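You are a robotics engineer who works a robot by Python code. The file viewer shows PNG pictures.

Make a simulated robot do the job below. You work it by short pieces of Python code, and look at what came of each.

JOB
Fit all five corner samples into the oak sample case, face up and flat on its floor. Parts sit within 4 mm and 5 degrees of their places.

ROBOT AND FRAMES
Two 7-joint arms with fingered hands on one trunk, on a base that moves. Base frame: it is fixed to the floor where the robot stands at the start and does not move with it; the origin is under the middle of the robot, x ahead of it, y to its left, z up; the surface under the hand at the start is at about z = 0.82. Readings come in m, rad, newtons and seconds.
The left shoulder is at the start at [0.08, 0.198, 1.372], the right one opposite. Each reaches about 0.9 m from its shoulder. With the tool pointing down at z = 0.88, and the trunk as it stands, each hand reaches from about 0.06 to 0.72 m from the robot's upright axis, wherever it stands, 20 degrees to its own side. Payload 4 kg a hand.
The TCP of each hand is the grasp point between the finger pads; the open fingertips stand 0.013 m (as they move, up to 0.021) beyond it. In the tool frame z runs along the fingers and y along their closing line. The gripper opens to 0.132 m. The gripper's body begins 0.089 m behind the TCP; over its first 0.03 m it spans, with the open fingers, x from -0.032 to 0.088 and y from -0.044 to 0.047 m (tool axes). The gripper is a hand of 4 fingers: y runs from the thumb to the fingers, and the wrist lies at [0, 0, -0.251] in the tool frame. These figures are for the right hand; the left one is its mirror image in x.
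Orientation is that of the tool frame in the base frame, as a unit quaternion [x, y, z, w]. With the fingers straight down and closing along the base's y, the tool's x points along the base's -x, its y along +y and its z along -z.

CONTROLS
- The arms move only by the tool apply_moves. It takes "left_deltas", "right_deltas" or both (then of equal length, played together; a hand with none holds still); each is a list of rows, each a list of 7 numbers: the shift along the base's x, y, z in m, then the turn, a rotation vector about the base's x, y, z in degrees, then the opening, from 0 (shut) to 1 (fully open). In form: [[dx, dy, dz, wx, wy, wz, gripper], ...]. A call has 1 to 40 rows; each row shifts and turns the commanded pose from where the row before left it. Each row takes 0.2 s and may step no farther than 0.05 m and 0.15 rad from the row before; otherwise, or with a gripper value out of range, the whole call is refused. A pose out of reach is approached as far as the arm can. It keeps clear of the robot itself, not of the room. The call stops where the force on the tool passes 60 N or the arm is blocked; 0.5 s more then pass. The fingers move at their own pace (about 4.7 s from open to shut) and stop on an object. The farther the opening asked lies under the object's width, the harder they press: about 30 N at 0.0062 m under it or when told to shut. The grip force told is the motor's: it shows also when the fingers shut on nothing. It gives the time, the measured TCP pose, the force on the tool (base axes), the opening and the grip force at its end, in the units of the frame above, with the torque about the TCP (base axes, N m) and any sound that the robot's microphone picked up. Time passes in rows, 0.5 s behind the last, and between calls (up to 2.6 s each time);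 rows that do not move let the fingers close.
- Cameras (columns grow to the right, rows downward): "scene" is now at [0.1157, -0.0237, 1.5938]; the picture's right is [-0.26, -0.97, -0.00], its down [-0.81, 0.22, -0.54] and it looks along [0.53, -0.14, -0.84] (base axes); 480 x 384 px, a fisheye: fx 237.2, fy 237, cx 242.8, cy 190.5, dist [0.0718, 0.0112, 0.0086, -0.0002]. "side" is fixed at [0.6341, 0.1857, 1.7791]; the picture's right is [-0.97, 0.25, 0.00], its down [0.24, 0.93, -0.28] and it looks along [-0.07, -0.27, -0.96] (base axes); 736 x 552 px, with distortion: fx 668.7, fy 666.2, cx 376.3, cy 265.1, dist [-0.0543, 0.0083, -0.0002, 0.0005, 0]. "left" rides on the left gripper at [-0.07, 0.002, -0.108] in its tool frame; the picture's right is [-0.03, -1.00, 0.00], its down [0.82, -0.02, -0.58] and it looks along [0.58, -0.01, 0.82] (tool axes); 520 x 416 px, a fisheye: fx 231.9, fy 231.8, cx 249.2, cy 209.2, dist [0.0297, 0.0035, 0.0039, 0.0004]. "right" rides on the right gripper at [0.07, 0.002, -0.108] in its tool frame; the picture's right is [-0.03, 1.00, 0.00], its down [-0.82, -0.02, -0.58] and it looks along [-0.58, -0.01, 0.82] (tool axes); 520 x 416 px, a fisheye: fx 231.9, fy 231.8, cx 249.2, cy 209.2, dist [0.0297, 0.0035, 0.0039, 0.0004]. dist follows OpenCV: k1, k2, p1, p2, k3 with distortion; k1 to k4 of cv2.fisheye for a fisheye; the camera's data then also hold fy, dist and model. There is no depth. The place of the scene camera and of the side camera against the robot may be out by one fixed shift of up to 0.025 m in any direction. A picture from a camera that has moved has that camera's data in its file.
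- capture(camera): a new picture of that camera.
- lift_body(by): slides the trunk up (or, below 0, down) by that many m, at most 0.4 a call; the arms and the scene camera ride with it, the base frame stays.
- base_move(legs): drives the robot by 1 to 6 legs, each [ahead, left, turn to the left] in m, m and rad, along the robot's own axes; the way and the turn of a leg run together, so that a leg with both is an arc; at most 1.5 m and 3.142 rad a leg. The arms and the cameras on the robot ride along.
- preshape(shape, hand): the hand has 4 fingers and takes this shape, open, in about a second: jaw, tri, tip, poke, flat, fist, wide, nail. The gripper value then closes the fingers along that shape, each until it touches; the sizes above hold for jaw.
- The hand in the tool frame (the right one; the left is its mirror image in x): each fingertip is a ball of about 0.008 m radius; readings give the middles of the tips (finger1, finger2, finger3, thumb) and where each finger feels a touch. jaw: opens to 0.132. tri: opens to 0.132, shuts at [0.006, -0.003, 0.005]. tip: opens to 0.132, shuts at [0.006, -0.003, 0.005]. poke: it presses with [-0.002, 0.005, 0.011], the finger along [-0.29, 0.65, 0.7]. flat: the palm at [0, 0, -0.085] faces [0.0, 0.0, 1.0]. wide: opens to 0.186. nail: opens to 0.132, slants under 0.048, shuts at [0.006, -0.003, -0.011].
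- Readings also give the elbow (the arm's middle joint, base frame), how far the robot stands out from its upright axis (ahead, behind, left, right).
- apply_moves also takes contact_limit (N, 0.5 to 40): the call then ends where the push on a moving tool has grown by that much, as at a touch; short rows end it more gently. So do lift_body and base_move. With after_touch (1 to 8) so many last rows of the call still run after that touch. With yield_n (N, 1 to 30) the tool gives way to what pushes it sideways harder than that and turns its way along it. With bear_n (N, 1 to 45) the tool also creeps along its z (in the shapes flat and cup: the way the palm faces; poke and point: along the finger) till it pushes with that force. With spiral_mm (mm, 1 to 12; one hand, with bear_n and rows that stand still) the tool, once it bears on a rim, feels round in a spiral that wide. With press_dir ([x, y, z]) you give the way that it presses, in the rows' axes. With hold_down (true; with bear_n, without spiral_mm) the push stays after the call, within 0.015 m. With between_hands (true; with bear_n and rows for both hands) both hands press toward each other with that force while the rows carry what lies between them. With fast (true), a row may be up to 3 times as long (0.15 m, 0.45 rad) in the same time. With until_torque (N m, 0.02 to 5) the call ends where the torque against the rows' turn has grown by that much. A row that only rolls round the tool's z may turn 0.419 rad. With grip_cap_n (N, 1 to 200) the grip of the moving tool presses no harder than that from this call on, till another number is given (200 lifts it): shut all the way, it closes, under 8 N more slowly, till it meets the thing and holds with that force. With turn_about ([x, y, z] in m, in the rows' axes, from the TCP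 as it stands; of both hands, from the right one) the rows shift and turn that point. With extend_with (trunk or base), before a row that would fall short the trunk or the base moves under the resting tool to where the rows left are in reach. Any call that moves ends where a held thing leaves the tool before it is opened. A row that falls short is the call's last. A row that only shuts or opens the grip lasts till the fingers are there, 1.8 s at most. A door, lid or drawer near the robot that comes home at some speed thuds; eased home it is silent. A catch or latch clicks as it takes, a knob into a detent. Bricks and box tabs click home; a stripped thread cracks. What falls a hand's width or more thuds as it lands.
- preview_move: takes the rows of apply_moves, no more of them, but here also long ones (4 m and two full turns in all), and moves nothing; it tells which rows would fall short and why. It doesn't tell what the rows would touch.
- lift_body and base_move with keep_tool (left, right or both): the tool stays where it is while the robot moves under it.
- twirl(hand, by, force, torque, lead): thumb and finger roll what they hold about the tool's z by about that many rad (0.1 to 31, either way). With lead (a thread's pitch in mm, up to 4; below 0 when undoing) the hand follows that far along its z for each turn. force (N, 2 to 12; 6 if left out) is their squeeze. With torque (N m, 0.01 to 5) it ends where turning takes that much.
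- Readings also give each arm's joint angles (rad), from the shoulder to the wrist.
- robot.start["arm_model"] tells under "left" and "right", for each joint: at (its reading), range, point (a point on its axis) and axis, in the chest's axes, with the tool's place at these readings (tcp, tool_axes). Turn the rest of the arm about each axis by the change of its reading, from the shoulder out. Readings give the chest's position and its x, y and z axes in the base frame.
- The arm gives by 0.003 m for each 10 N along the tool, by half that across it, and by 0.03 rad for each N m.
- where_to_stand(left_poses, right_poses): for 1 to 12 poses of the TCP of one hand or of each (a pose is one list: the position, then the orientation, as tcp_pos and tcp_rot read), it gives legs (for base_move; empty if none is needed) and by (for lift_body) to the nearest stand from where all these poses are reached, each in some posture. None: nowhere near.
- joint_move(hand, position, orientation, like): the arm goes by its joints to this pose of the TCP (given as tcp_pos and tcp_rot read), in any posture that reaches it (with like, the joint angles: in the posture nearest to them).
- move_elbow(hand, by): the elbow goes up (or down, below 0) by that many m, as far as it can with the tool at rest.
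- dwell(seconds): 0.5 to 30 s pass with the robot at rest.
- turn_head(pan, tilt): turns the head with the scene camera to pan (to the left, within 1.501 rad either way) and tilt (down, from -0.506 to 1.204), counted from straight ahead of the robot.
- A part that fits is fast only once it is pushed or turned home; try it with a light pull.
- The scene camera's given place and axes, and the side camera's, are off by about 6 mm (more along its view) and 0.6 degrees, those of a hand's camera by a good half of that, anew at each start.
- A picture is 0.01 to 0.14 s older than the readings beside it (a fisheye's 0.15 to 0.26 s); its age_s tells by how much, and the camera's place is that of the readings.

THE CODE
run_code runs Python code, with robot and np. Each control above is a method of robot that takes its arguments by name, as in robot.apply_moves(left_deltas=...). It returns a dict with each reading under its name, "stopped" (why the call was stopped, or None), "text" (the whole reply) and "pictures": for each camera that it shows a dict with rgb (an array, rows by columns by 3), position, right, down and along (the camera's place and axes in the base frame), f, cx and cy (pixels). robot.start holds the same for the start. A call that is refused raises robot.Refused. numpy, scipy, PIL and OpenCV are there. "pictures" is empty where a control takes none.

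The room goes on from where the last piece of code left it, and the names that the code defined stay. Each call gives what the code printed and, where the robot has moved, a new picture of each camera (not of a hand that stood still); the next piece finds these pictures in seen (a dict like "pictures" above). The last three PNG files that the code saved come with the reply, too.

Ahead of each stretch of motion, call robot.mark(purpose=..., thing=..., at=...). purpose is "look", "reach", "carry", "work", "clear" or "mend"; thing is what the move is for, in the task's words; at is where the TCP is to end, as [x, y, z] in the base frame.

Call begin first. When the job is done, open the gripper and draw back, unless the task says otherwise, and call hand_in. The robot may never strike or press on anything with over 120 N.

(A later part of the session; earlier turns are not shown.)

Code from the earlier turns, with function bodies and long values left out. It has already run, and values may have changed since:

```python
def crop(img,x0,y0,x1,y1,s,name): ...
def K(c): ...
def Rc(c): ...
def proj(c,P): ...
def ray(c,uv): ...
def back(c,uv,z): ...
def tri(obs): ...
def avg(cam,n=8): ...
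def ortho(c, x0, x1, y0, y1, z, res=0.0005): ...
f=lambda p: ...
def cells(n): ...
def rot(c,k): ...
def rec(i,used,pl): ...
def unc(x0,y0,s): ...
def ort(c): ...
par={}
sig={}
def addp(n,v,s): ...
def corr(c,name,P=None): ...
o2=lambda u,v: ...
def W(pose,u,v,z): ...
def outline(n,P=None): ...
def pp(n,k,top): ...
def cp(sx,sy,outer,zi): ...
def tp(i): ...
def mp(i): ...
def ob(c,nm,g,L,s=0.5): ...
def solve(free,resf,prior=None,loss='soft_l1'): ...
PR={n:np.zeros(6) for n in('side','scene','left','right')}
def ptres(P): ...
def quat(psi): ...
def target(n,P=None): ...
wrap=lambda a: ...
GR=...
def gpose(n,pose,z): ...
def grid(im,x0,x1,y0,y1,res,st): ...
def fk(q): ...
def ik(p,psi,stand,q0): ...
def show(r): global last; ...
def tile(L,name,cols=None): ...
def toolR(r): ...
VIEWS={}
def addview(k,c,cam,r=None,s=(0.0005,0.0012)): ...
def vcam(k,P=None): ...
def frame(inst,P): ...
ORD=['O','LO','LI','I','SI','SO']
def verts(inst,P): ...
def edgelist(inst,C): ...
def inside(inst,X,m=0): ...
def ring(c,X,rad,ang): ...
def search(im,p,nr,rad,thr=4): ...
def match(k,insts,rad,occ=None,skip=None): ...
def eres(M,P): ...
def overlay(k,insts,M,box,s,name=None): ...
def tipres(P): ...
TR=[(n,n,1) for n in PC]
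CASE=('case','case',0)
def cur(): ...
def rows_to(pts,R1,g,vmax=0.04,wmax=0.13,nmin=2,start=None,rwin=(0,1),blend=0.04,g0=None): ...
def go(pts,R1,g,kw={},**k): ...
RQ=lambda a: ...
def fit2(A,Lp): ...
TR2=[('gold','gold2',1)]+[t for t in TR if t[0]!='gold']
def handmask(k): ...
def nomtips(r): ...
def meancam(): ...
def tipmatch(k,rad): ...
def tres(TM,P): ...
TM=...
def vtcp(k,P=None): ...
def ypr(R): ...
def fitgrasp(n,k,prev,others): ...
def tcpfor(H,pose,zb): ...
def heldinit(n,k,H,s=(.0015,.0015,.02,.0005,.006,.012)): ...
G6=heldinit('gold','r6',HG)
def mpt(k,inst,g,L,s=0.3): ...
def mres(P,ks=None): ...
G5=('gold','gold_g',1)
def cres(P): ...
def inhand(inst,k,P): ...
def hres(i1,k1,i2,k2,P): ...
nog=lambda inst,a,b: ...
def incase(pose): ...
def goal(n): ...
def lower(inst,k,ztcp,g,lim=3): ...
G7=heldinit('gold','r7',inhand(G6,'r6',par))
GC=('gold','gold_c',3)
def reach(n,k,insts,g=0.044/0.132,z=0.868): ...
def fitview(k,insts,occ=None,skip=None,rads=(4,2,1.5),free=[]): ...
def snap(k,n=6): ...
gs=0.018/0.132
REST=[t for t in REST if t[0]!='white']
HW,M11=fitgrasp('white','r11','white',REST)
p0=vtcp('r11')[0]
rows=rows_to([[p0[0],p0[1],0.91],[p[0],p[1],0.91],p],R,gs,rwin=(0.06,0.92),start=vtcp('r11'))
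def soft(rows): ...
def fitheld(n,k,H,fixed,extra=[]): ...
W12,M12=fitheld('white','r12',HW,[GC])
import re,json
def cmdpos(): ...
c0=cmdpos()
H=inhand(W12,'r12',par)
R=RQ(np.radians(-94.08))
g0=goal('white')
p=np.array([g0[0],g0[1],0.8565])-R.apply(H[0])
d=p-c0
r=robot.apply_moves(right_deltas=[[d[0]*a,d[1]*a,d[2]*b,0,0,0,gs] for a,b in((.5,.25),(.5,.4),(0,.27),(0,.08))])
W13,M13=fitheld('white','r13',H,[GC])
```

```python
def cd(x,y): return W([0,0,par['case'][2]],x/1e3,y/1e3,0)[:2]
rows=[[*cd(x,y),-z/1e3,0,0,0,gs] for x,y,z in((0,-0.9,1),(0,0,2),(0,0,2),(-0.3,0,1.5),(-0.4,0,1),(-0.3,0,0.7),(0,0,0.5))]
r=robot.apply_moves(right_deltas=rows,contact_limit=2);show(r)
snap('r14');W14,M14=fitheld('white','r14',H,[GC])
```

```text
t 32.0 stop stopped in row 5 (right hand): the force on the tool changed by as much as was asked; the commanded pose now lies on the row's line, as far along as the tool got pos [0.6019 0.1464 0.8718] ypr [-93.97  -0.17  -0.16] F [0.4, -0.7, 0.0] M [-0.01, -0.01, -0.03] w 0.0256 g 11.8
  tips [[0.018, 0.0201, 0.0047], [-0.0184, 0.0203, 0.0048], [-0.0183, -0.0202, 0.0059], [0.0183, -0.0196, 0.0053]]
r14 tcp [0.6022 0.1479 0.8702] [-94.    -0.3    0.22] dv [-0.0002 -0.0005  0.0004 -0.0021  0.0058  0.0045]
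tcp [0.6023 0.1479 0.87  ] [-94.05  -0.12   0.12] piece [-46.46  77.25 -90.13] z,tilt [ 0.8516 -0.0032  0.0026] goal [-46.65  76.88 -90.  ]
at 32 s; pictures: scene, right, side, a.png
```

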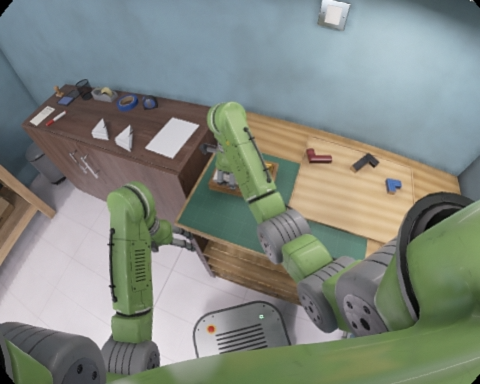

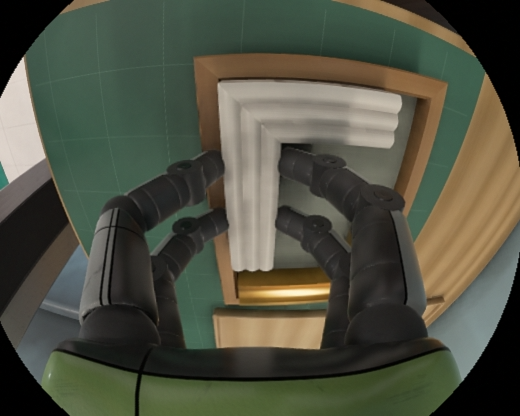

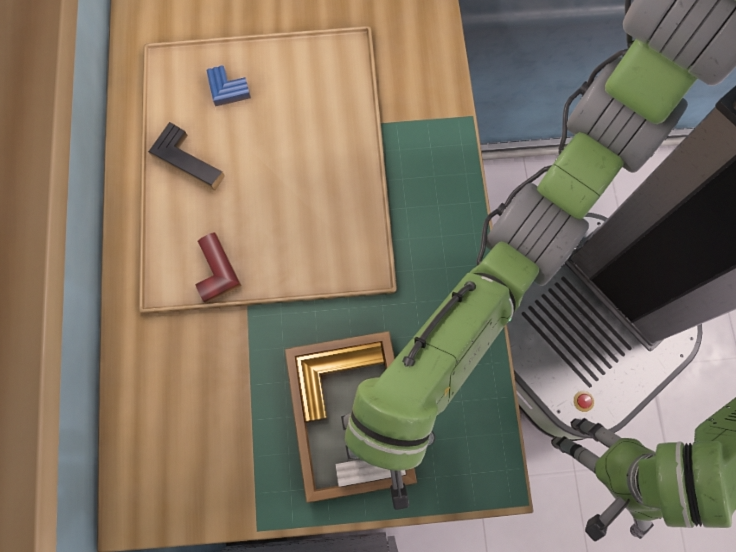

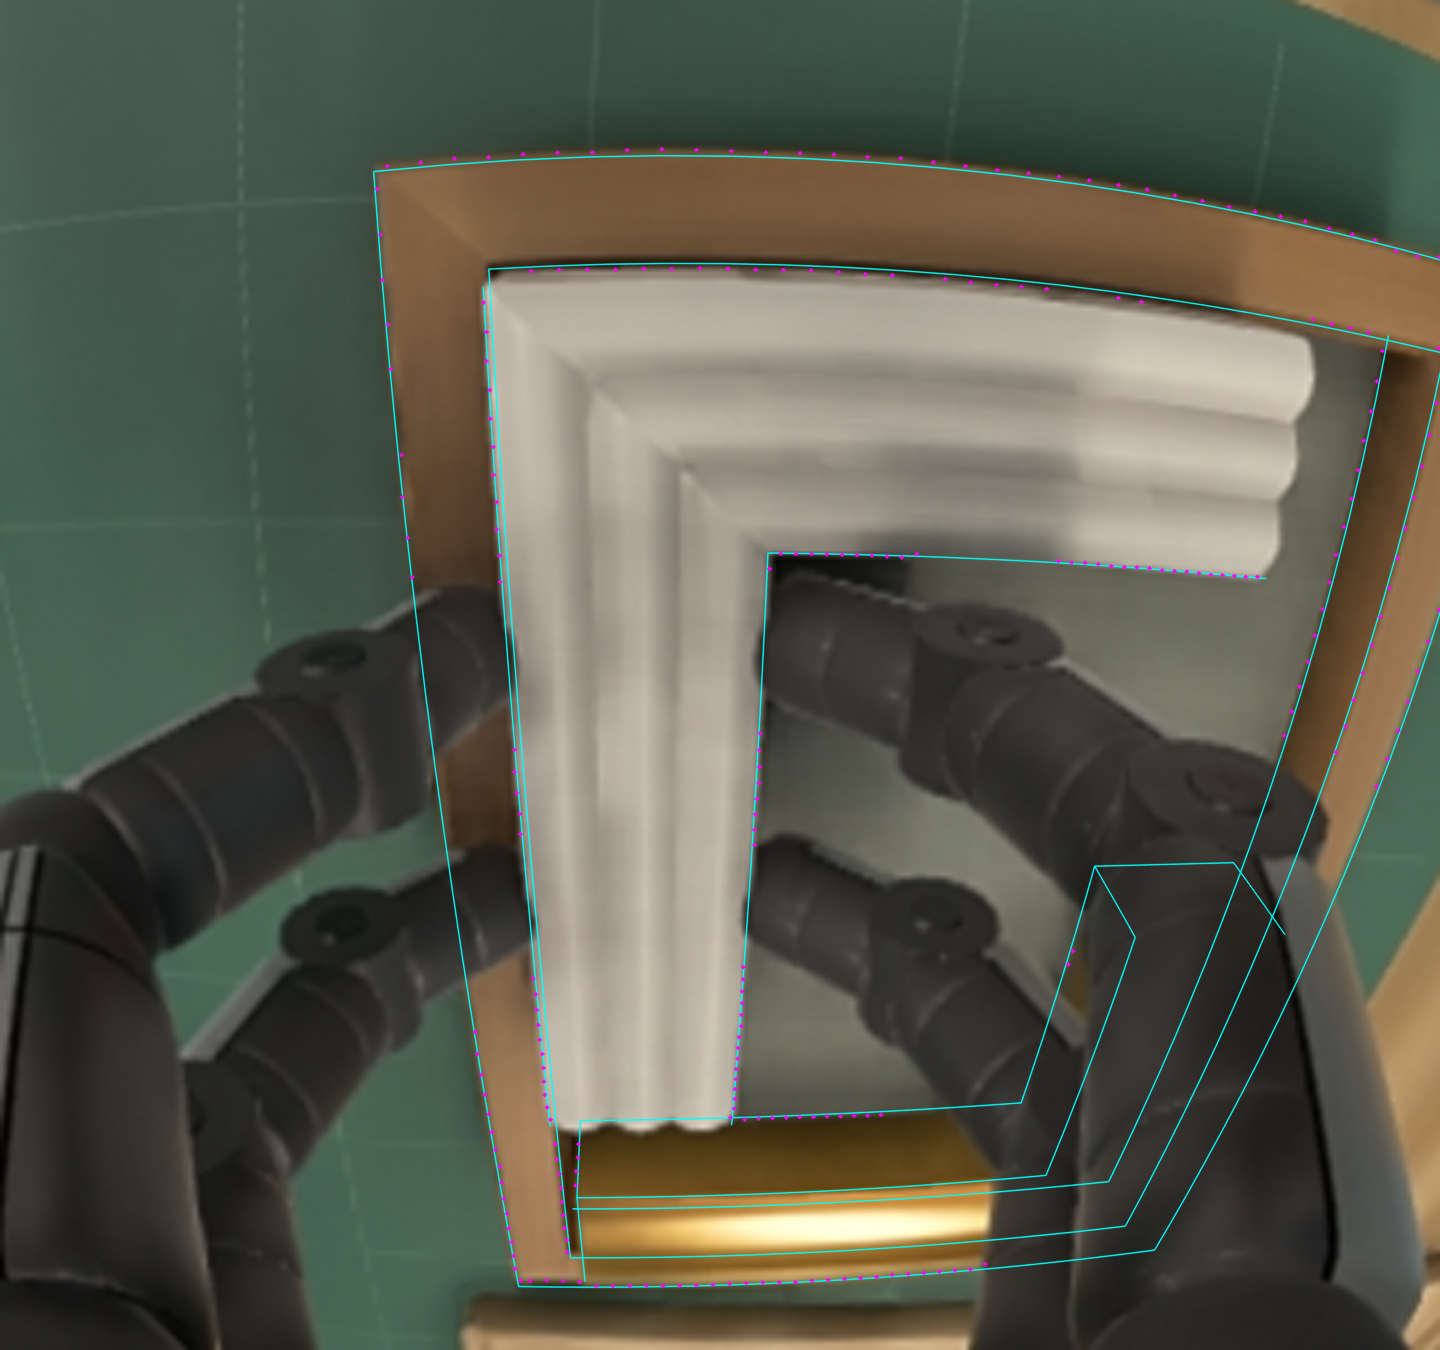

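```python
def gam(im,g=0.6): return (255*(im/255.)**g).astype(np.uint8)
tile([(gam(VIEWS[k]['c']['rgb']),200,62,420,112,7) for k in('r11','r12','r13','r14')],'a.png',1)
addview('s14',avg('side',10),'side',s=(1e-5,1e-5))
overlay('s14',[CASE,W14],[],(300,450,425,508),12,'c.png')
d=np.abs(VIEWS['r14']['c']['rgb'].astype(float)-VIEWS['r13']['c']['rgb']).mean(2)
crop(np.clip(d*6,0,255).astype(np.uint8),180,50,450,300,4,'b.png');print(cmdpos())
```

```text
[0.6029 0.1464 0.8714]
at 32 s; pictures: scene, side, a.png, c.png, b.png
```

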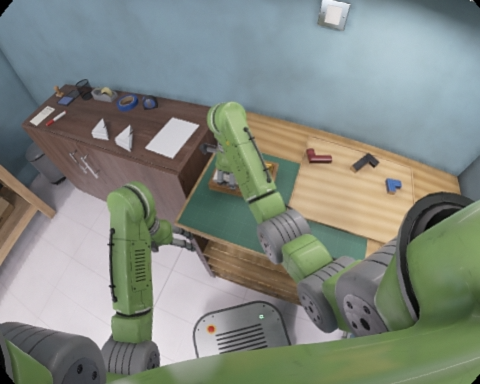

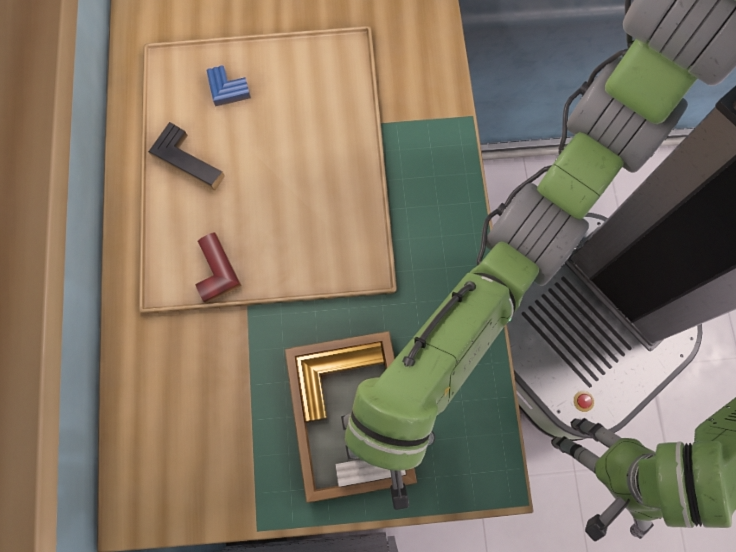

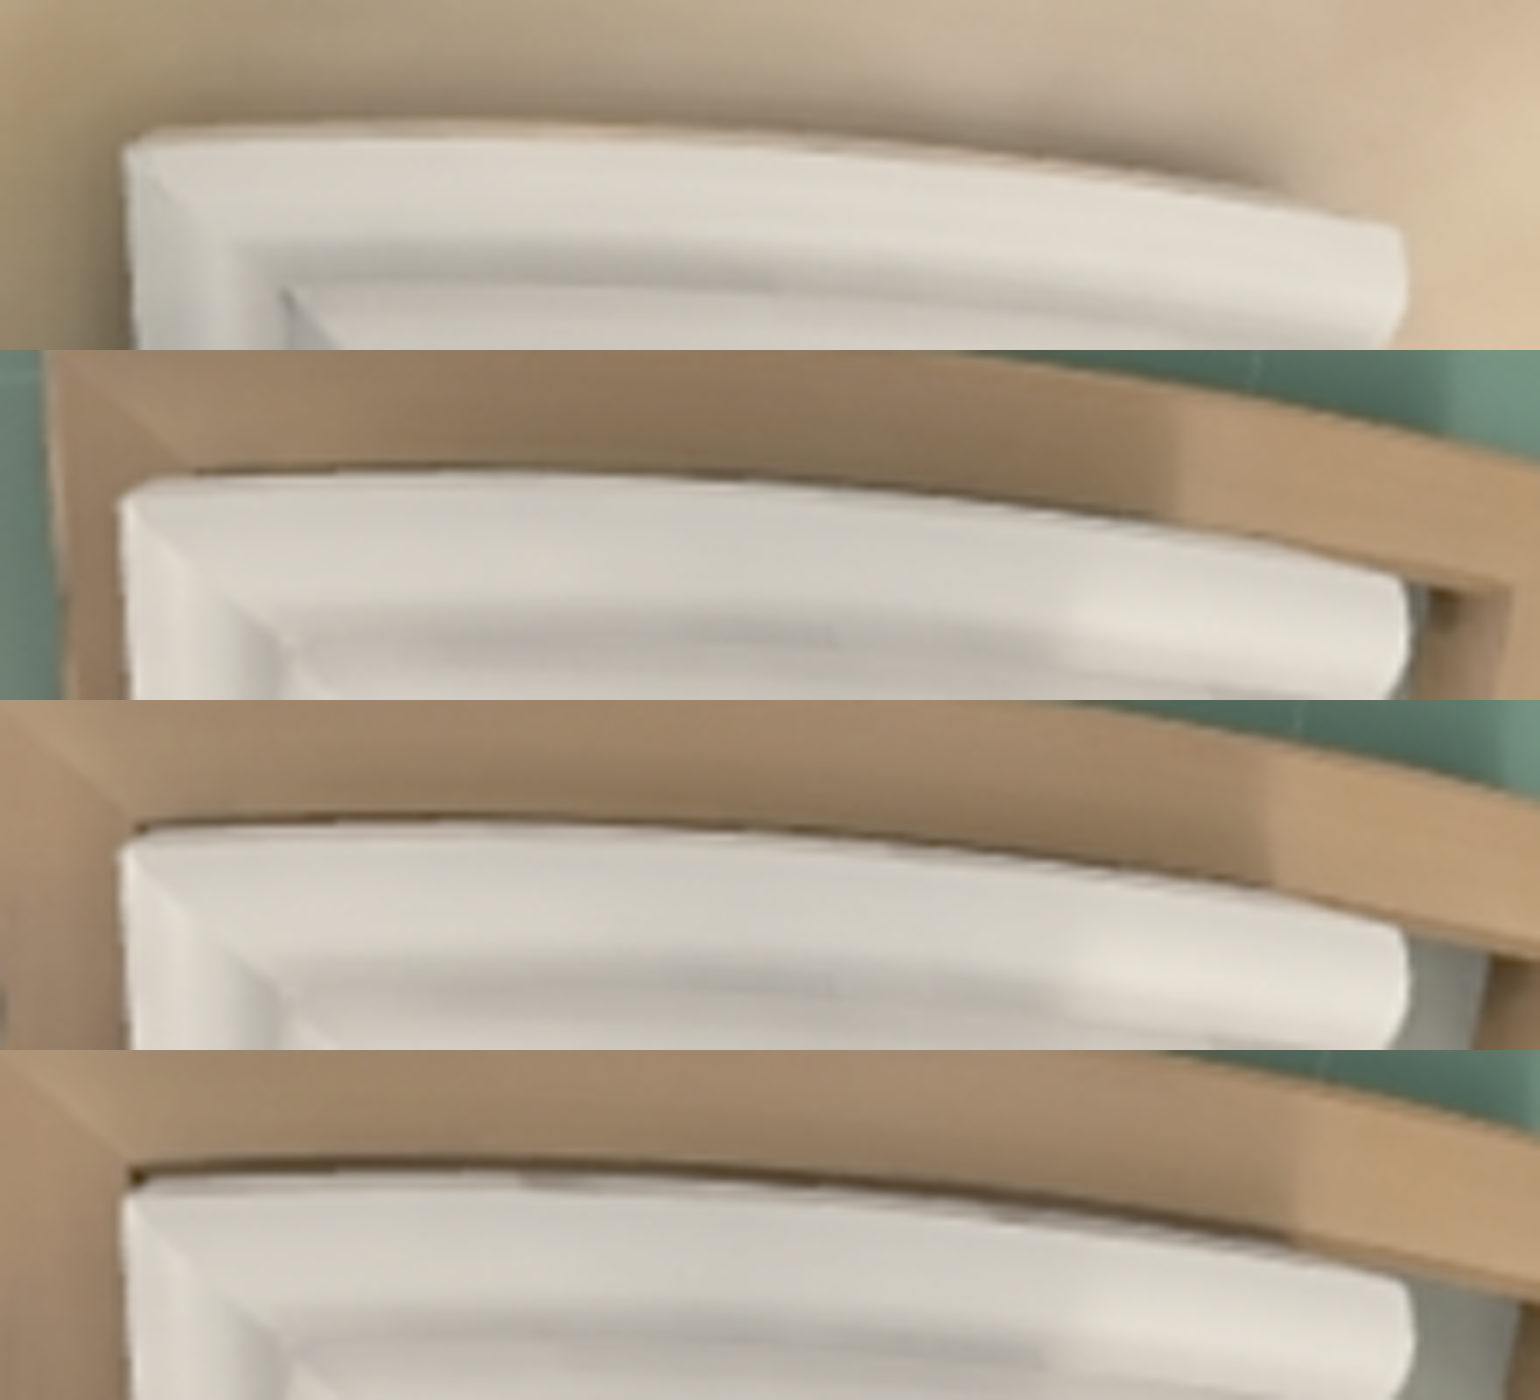

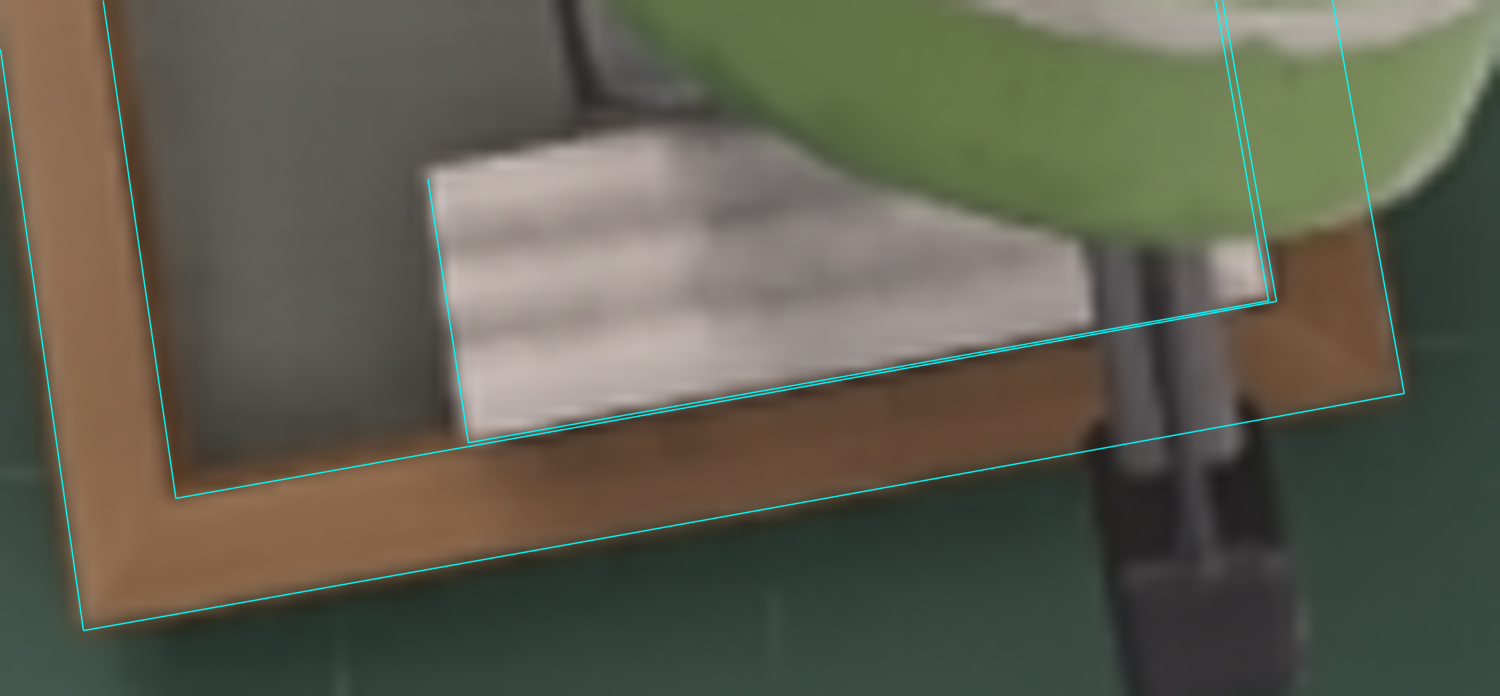

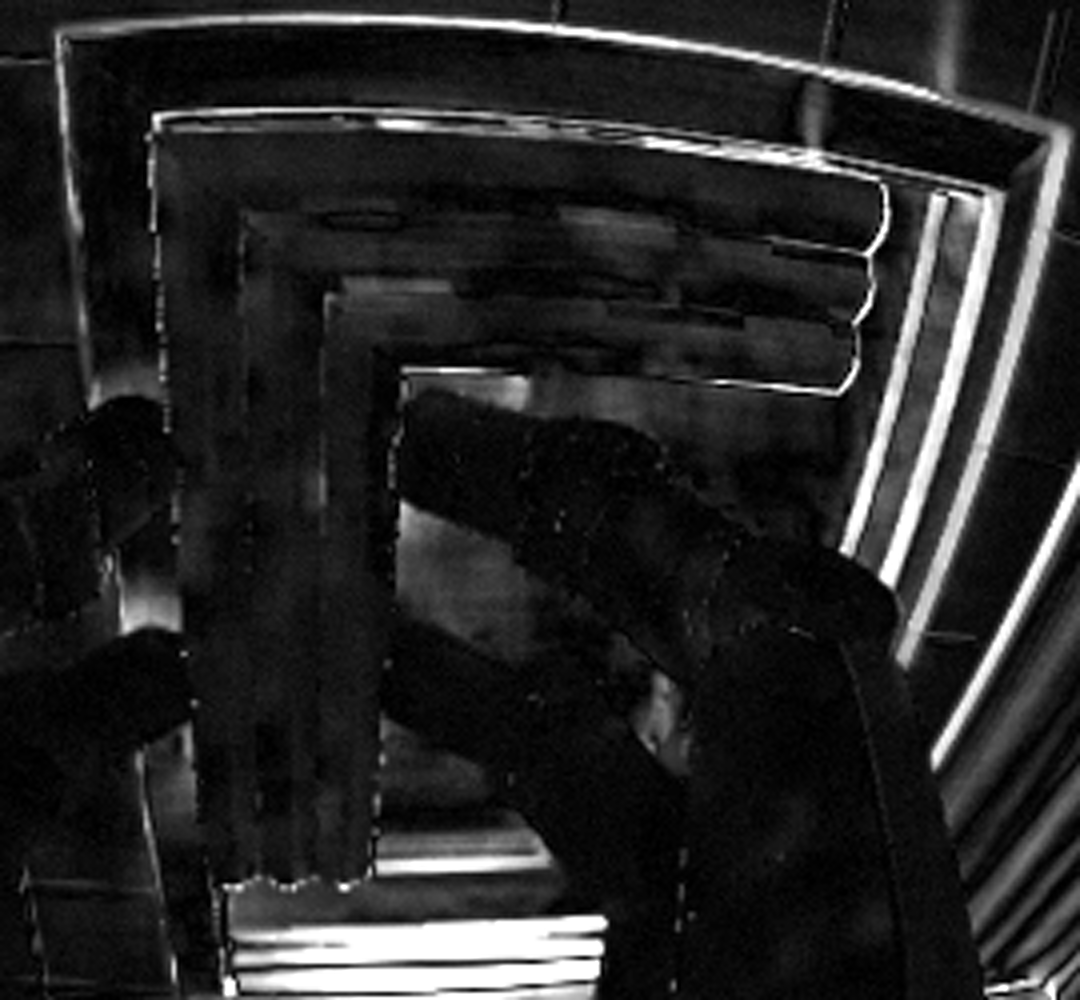

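```python
tile([(gam(VIEWS['r7']['c']['rgb'],0.5),205,58,365,100,10),(gam(VIEWS['r7']['c']['rgb'],0.5),350,70,510,112,10),(gam(VIEWS['r8']['c']['rgb'],0.5),215,55,375,97,10)],'a.png',1)
tile([(gam(VIEWS['r10']['c']['rgb'],0.7),265,302,315,342,14),(gam(VIEWS['r4']['c']['rgb'],0.7),200,232,250,272,14),(gam(VIEWS['r7']['c']['rgb'],0.7),25,155,75,195,14),(gam(VIEWS['r7']['c']['rgb'],0.6),400,212,450,252,14)],'b.png',2)
from scipy.ndimage import uniform_filter1d
import matplotlib; matplotlib.use('Agg'); import matplotlib.pyplot as plt
```

```text
Traceback (most recent call last):
  File "code29", line 5, in <module>
    import matplotlib; matplotlib.use('Agg'); import matplotlib.pyplot as plt
    ^^^^^^^^^^^^^^^^^
ModuleNotFoundError: No module named 'matplotlib'
at 32 s; pictures: a.png, b.png
```

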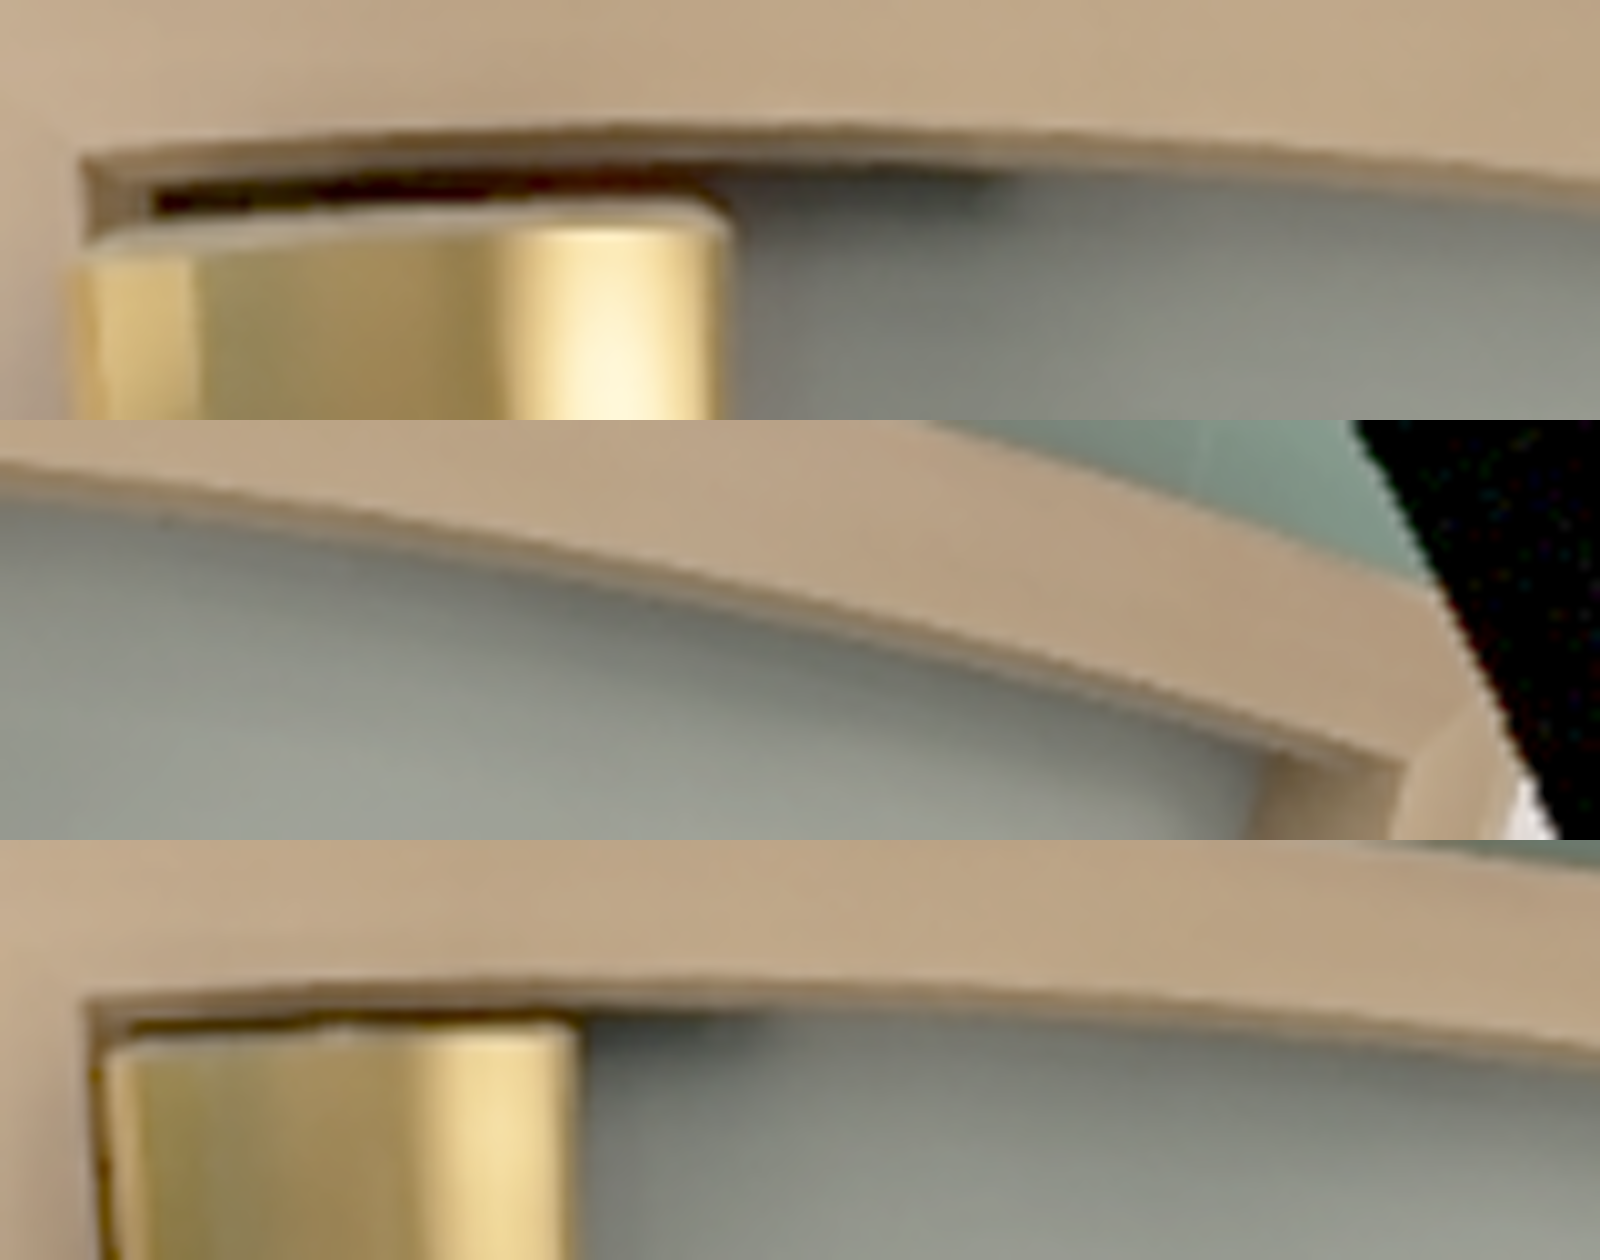

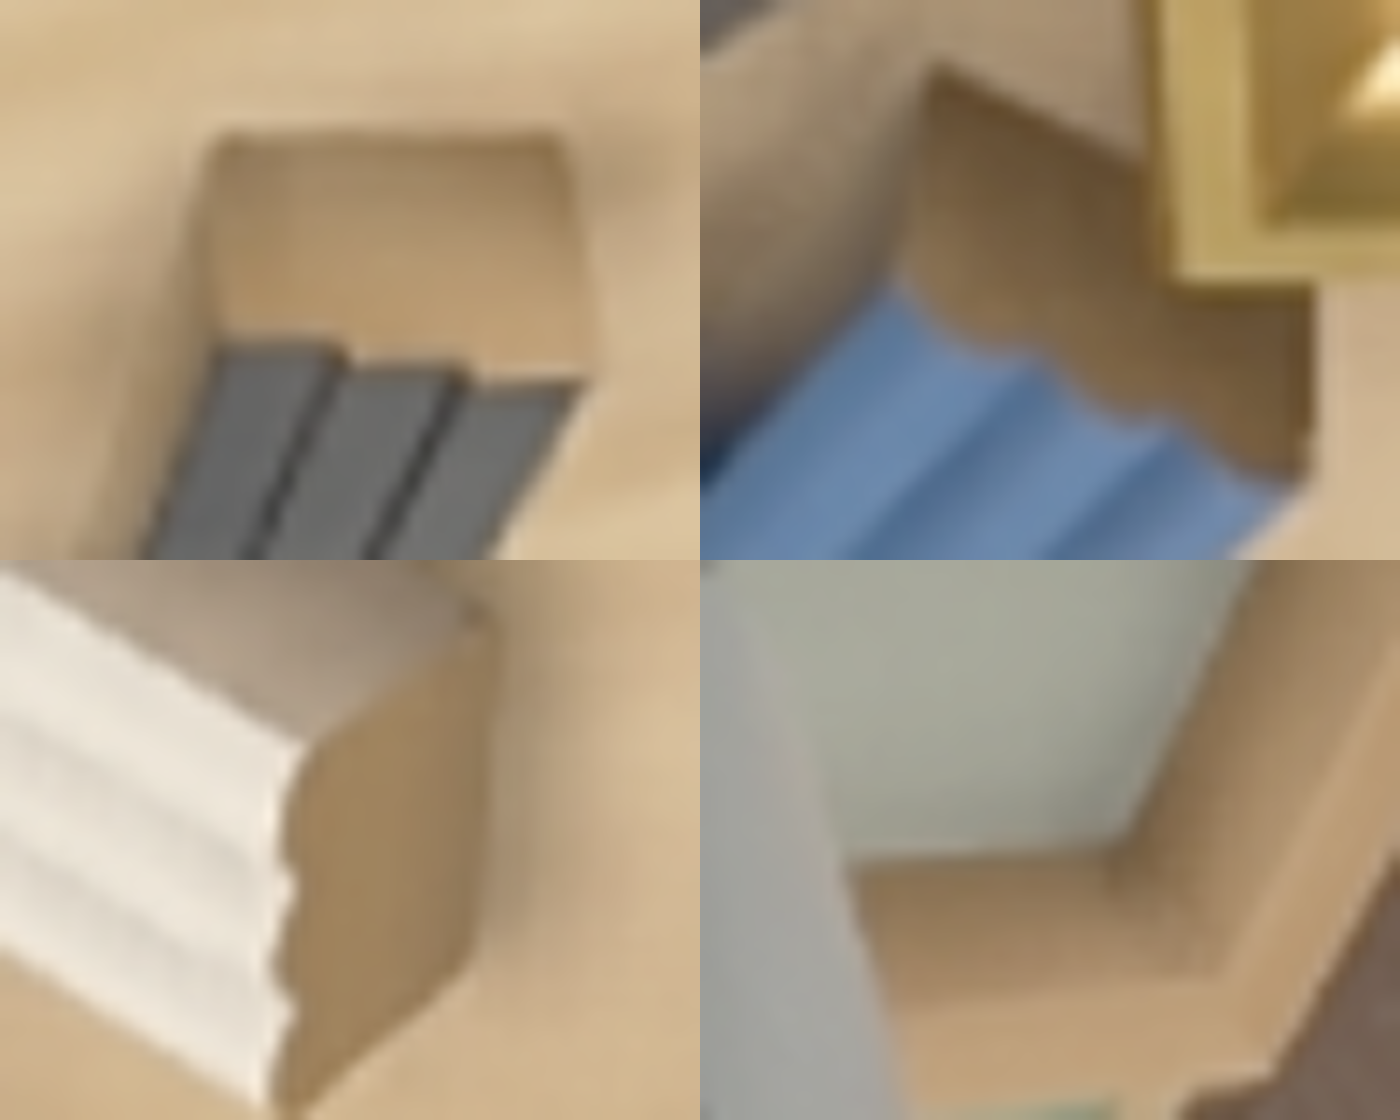

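```python
addp('dr',[0.002,0.0005],0.002)
def verts(inst,P):
    n=inst[0]
    if n=='case':
        d=P['cdim']/2;q=P[inst[1]]
        return {(sx,sy,o,zi):W(q,sx*(d[2*o]-e),sy*(d[2*o+1]-e),P['z'][zi]) for sx in(-1,1) for sy in(-1,1) for o,zi,e in((1,0,0),(1,2,0),(0,2,0),(0,3,P['dr'][0]))}
    t,R=frame(inst,P);h=P['h_'+n];o=[outline(n,{'pd':P['pd']-[0,2*P['dr'][1],0,0]}),outline(n,P)]
    return {(k,top):t+R@[o[top][k][0],o[top][k][1],top*h[0 if 'O' in k else 1]] for k in ORD for top in(0,1)}
_el=edgelist if '_el' not in globals() else _el
def edgelist(inst,C):
    if inst[0]!='case': return _el(inst,C)
    V=verts(inst,par);E=[];cs=[(-1,-1),(1,-1),(1,1),(-1,1)];near=C[2]<1.1
    for a,b in zip(cs,cs[1:]+cs[:1]):
        for o,zi in((1,0),(0,3)):
            A,B=V[a+(o,2)],V[b+(o,2)];nn=np.cross(B-A,[0,0,1])*(1 if o else -1);nn/=np.linalg.norm(nn);d=C-(A+B)/2;f=nn@d/abs(d[2])
            E.append((a+(o,2),b+(o,2),1 if (near or (o and f<0) or f>0.25) else 3))
            if f>0.3 or (near and not o and f>-0.1): E.append((a+(o,zi),b+(o,zi),1.5))
    return E
par['dr'][0]=0.0024;par['pd'][1]=0.0288
W11=('white','white_g',1)
nearwall=lambda inst,a,b: nog(inst,a,b) or (inst[0]=='case' and a[2]==0 and (a[1]==b[1]==1 or a[0]==b[0]==-1))
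rightwall=lambda inst,a,b: nog(inst,a,b) or (inst[0]=='case' and a[2]==0 and a[1]==b[1]==-1)
R4=TR2[1:]
SC={'s0':(TR+[CASE],nog),'r0':(TR+[CASE],nog),'r1':(TR,nog),'r2':(TR+[CASE],nog),'r3':(TR2,nog),'r4':(TR2,nog),'r5':([G5]+R4,nog),'r6':([G6,CASE]+R4,rightwall),'r7':([G7,CASE]+R4,rightwall),'r8':([GC,CASE]+R4,rightwall),'r9':(R4,nog),'r10':(R4,nog),'r11':([W11]+REST,nog),'r12':([W12,GC,CASE],nearwall),'r13':([W13,GC,CASE],nearwall),'r14':([W14,GC,CASE],nearwall)}
sig['v_r12'][:]=[.002]*3+[.008]*3
for I in(G7,W12,W13,W14): PR.pop(I[1],None)
CT=meancam()
import time;t0=time.time()
def links(P): return np.r_[hres(G5,'r5',G6,'r6',P),hres(G6,'r6',G7,'r7',P)*3,hres(W11,'r11',W12,'r12',P),hres(W12,'r12',W13,'r13',P)*3,hres(W13,'r13',W14,'r14',P)/2]
for it in range(2):
    MA=sum([match(k,i,1.5,skip=s) for k,(i,s) in SC.items()],[])
    sd,r=solve([n for n in par if n not in('left','scene','tray','mat') and not n.startswith('v_s')],lambda P:np.r_[tres(TM,P),eres(MA,P),mres(P),cres(P),links(P)],PR);print(time.time()-t0)
for n in sd: print(n,par[n],sd[n])
print(mres(par).round(1))
for I in(GC,W13,W14): print(I,incase(par[I[1]]))
overlay('r14',SC['r14'][0],MA,(170,40,460,320),5,'a.png');overlay('r8',[GC,CASE],MA,(190,40,480,250),5,'b.png');
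```

```text
37.555907249450684
58.996402740478516
side [ 0.0038 -0.017  -0.0057 -0.0023  0.0032 -0.001 ] [0.0019 0.0017 0.0011 0.0017 0.0019 0.001 ]
right [-0.0013  0.0011  0.004   0.0005  0.0013 -0.0034] [0.0001 0.0001 0.0002 0.0009 0.001  0.0007]
case [ 0.6471  0.1124 -0.0755] [0.0004 0.0004 0.0009]
cdim [0.1252 0.1855 0.149  0.2094] [0.0002 0.0003 0.0002 0.0003]
z [0.8221 0.8265 0.8534 0.842  0.8307] [0.0005 0.0003 0.0003 0.0003 0.05  ]
pd [0.0302 0.0288 0.018  0.0185] [0.     0.0001 0.05   0.05  ]
white [ 0.5749 -0.1876 -0.6803] [0.0003 0.0003 0.0011]
gold [ 0.6322 -0.3496 -2.5062] [0.0003 0.0004 0.0025]
black [ 0.8366 -0.3531  2.3883] [0.0004 0.0004 0.0014]
red [ 0.7762 -0.1217 -1.3351] [0.0004 0.0003 0.0024]
blue [ 0.7285 -0.4298  3.1559] [0.0004 0.0004 0.0025]
v_r0 [-0.0006  0.0013  0.      0.0025  0.0024 -0.0004] [0.0006 0.0007 0.0006 0.0015 0.0012 0.0009]
v_r1 [ 0.0005 -0.0017 -0.0013 -0.0008 -0.0003 -0.0004] [0.0005 0.0006 0.0004 0.0016 0.0015 0.001 ]
v_r2 [-0.0004  0.0002  0.0006 -0.0015 -0.0001  0.0004] [0.0003 0.0004 0.0003 0.0013 0.001  0.0008]
h_white [0.0188 0.0191] [0.0001 0.0001]
h_gold [0.0195 0.0188] [0.0003 0.0003]
h_black [0.0199 0.0167] [0.0002 0.0001]
h_red [0.0164 0.016 ] [0.0001 0.0006]
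h_blue [0.0189 0.0189] [0.0002 0.0001]
v_r3 [ 0.      0.0003  0.0005  0.0026 -0.0003  0.0013] [0.0006 0.0004 0.0004 0.0014 0.0018 0.0013]
gold2 [ 0.655  -0.4317 -2.4775] [0.0004 0.0005 0.0034]
v_r4 [ 0.001  -0.0012 -0.0001  0.0002  0.0027  0.002 ] [0.0005 0.0004 0.0004 0.0015 0.0015 0.0009]
ball [0.0077] [0.0001]
v_r5 [ 0.0002 -0.0002  0.0006 -0.0016 -0.0012  0.0012] [0.0004 0.0004 0.0004 0.0013 0.0013 0.0009]
gold_g [ 0.6555 -0.4307 -2.4565] [0.0004 0.0004 0.0024]
v_r6 [ 0.0007  0.0001  0.0006 -0.0009  0.001  -0.0016] [0.0004 0.0003 0.0003 0.0013 0.001  0.0008]
gold_r6 [ 0.6861  0.0327  3.0653  0.8669 -0.004   0.0003] [0.0004 0.0004 0.0019 0.0003 0.0036 0.0053]
v_r7 [-0.0006  0.0015 -0.0008  0.0006 -0.0001 -0.0021] [0.0003 0.0003 0.0003 0.0012 0.001  0.0008]
gold_r7 [ 0.688   0.0324  3.0661  0.8503 -0.0053  0.0001] [0.0004 0.0004 0.0023 0.0003 0.0037 0.0071]
v_r8 [ 0.0011 -0.0007  0.0008 -0.0003  0.001   0.0009] [0.0004 0.0003 0.0003 0.0013 0.001  0.0008]
gold_c [0.6872 0.0338 3.0721] [0.0003 0.0004 0.0019]
v_r9 [-0.0015  0.0005 -0.0011 -0.0077  0.007   0.001 ] [0.0004 0.0004 0.0004 0.0017 0.0015 0.0012]
v_r10 [-0.0014 -0.0007  0.0001 -0.0029  0.002   0.0006] [0.0003 0.0004 0.0004 0.0016 0.0014 0.001 ]
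v_r11 [ 0.0001 -0.0007  0.0007 -0.0028  0.0022 -0.0007] [0.0005 0.0005 0.0004 0.0018 0.0018 0.0015]
white_g [ 0.5763 -0.1873 -0.6829] [0.0003 0.0005 0.0023]
v_r12 [ 0.0008 -0.     -0.0022 -0.0065  0.001   0.0039] [0.0007 0.0006 0.0004 0.0021 0.0033 0.0025]
white_r12 [ 0.6035  0.1949 -1.6466  0.8699 -0.0138  0.0002] [0.0004 0.0005 0.0019 0.0006 0.0053 0.0088]
v_r13 [ 0.0001  0.0014 -0.0004 -0.0002  0.0024 -0.0009] [0.0005 0.0005 0.0004 0.0016 0.002  0.0015]
white_r13 [ 0.6064  0.1937 -1.6439  0.8556 -0.0076 -0.0026] [0.0004 0.0005 0.0018 0.0005 0.0054 0.0085]
v_r14 [ 0.0009  0.0001 -0.0005  0.0003  0.0018  0.0002] [0.0005 0.0004 0.0004 0.0016 0.002  0.0015]
white_r14 [ 0.6062  0.1926 -1.6479  0.8514 -0.0049 -0.0056] [0.0004 0.0005 0.0021 0.0007 0.0089 0.0114]
dr [0.0023 0.0004] [0.0001 0.    ]
[-1.2 -2.  -0.2  1.   0.6  0.1  3.7 -0.4 -0.  -0.5 -0.1 -0.2  1.4  1.
 -1.5  0.5 -2.4  0.3 -2.1 -6.1 -0.2 -0.   0.   1.5 -3.1 -1.4  2.5 -1.6
  0.1 -0.5 -0.5  0.2  0.9  1.8  0.7  0.9 -0.6 -0.2 -1.5 -0.8 -1.1 -0.1
  0.8  0.6]
('gold', 'gold_c', 3) [  45.91  -75.34 -179.66]
('white', 'white_r13', None) [-46.69  77.98 -89.86]
('white', 'white_r14', None) [-46.78  76.88 -90.09]
at 32 s; pictures: a.png, b.png
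```

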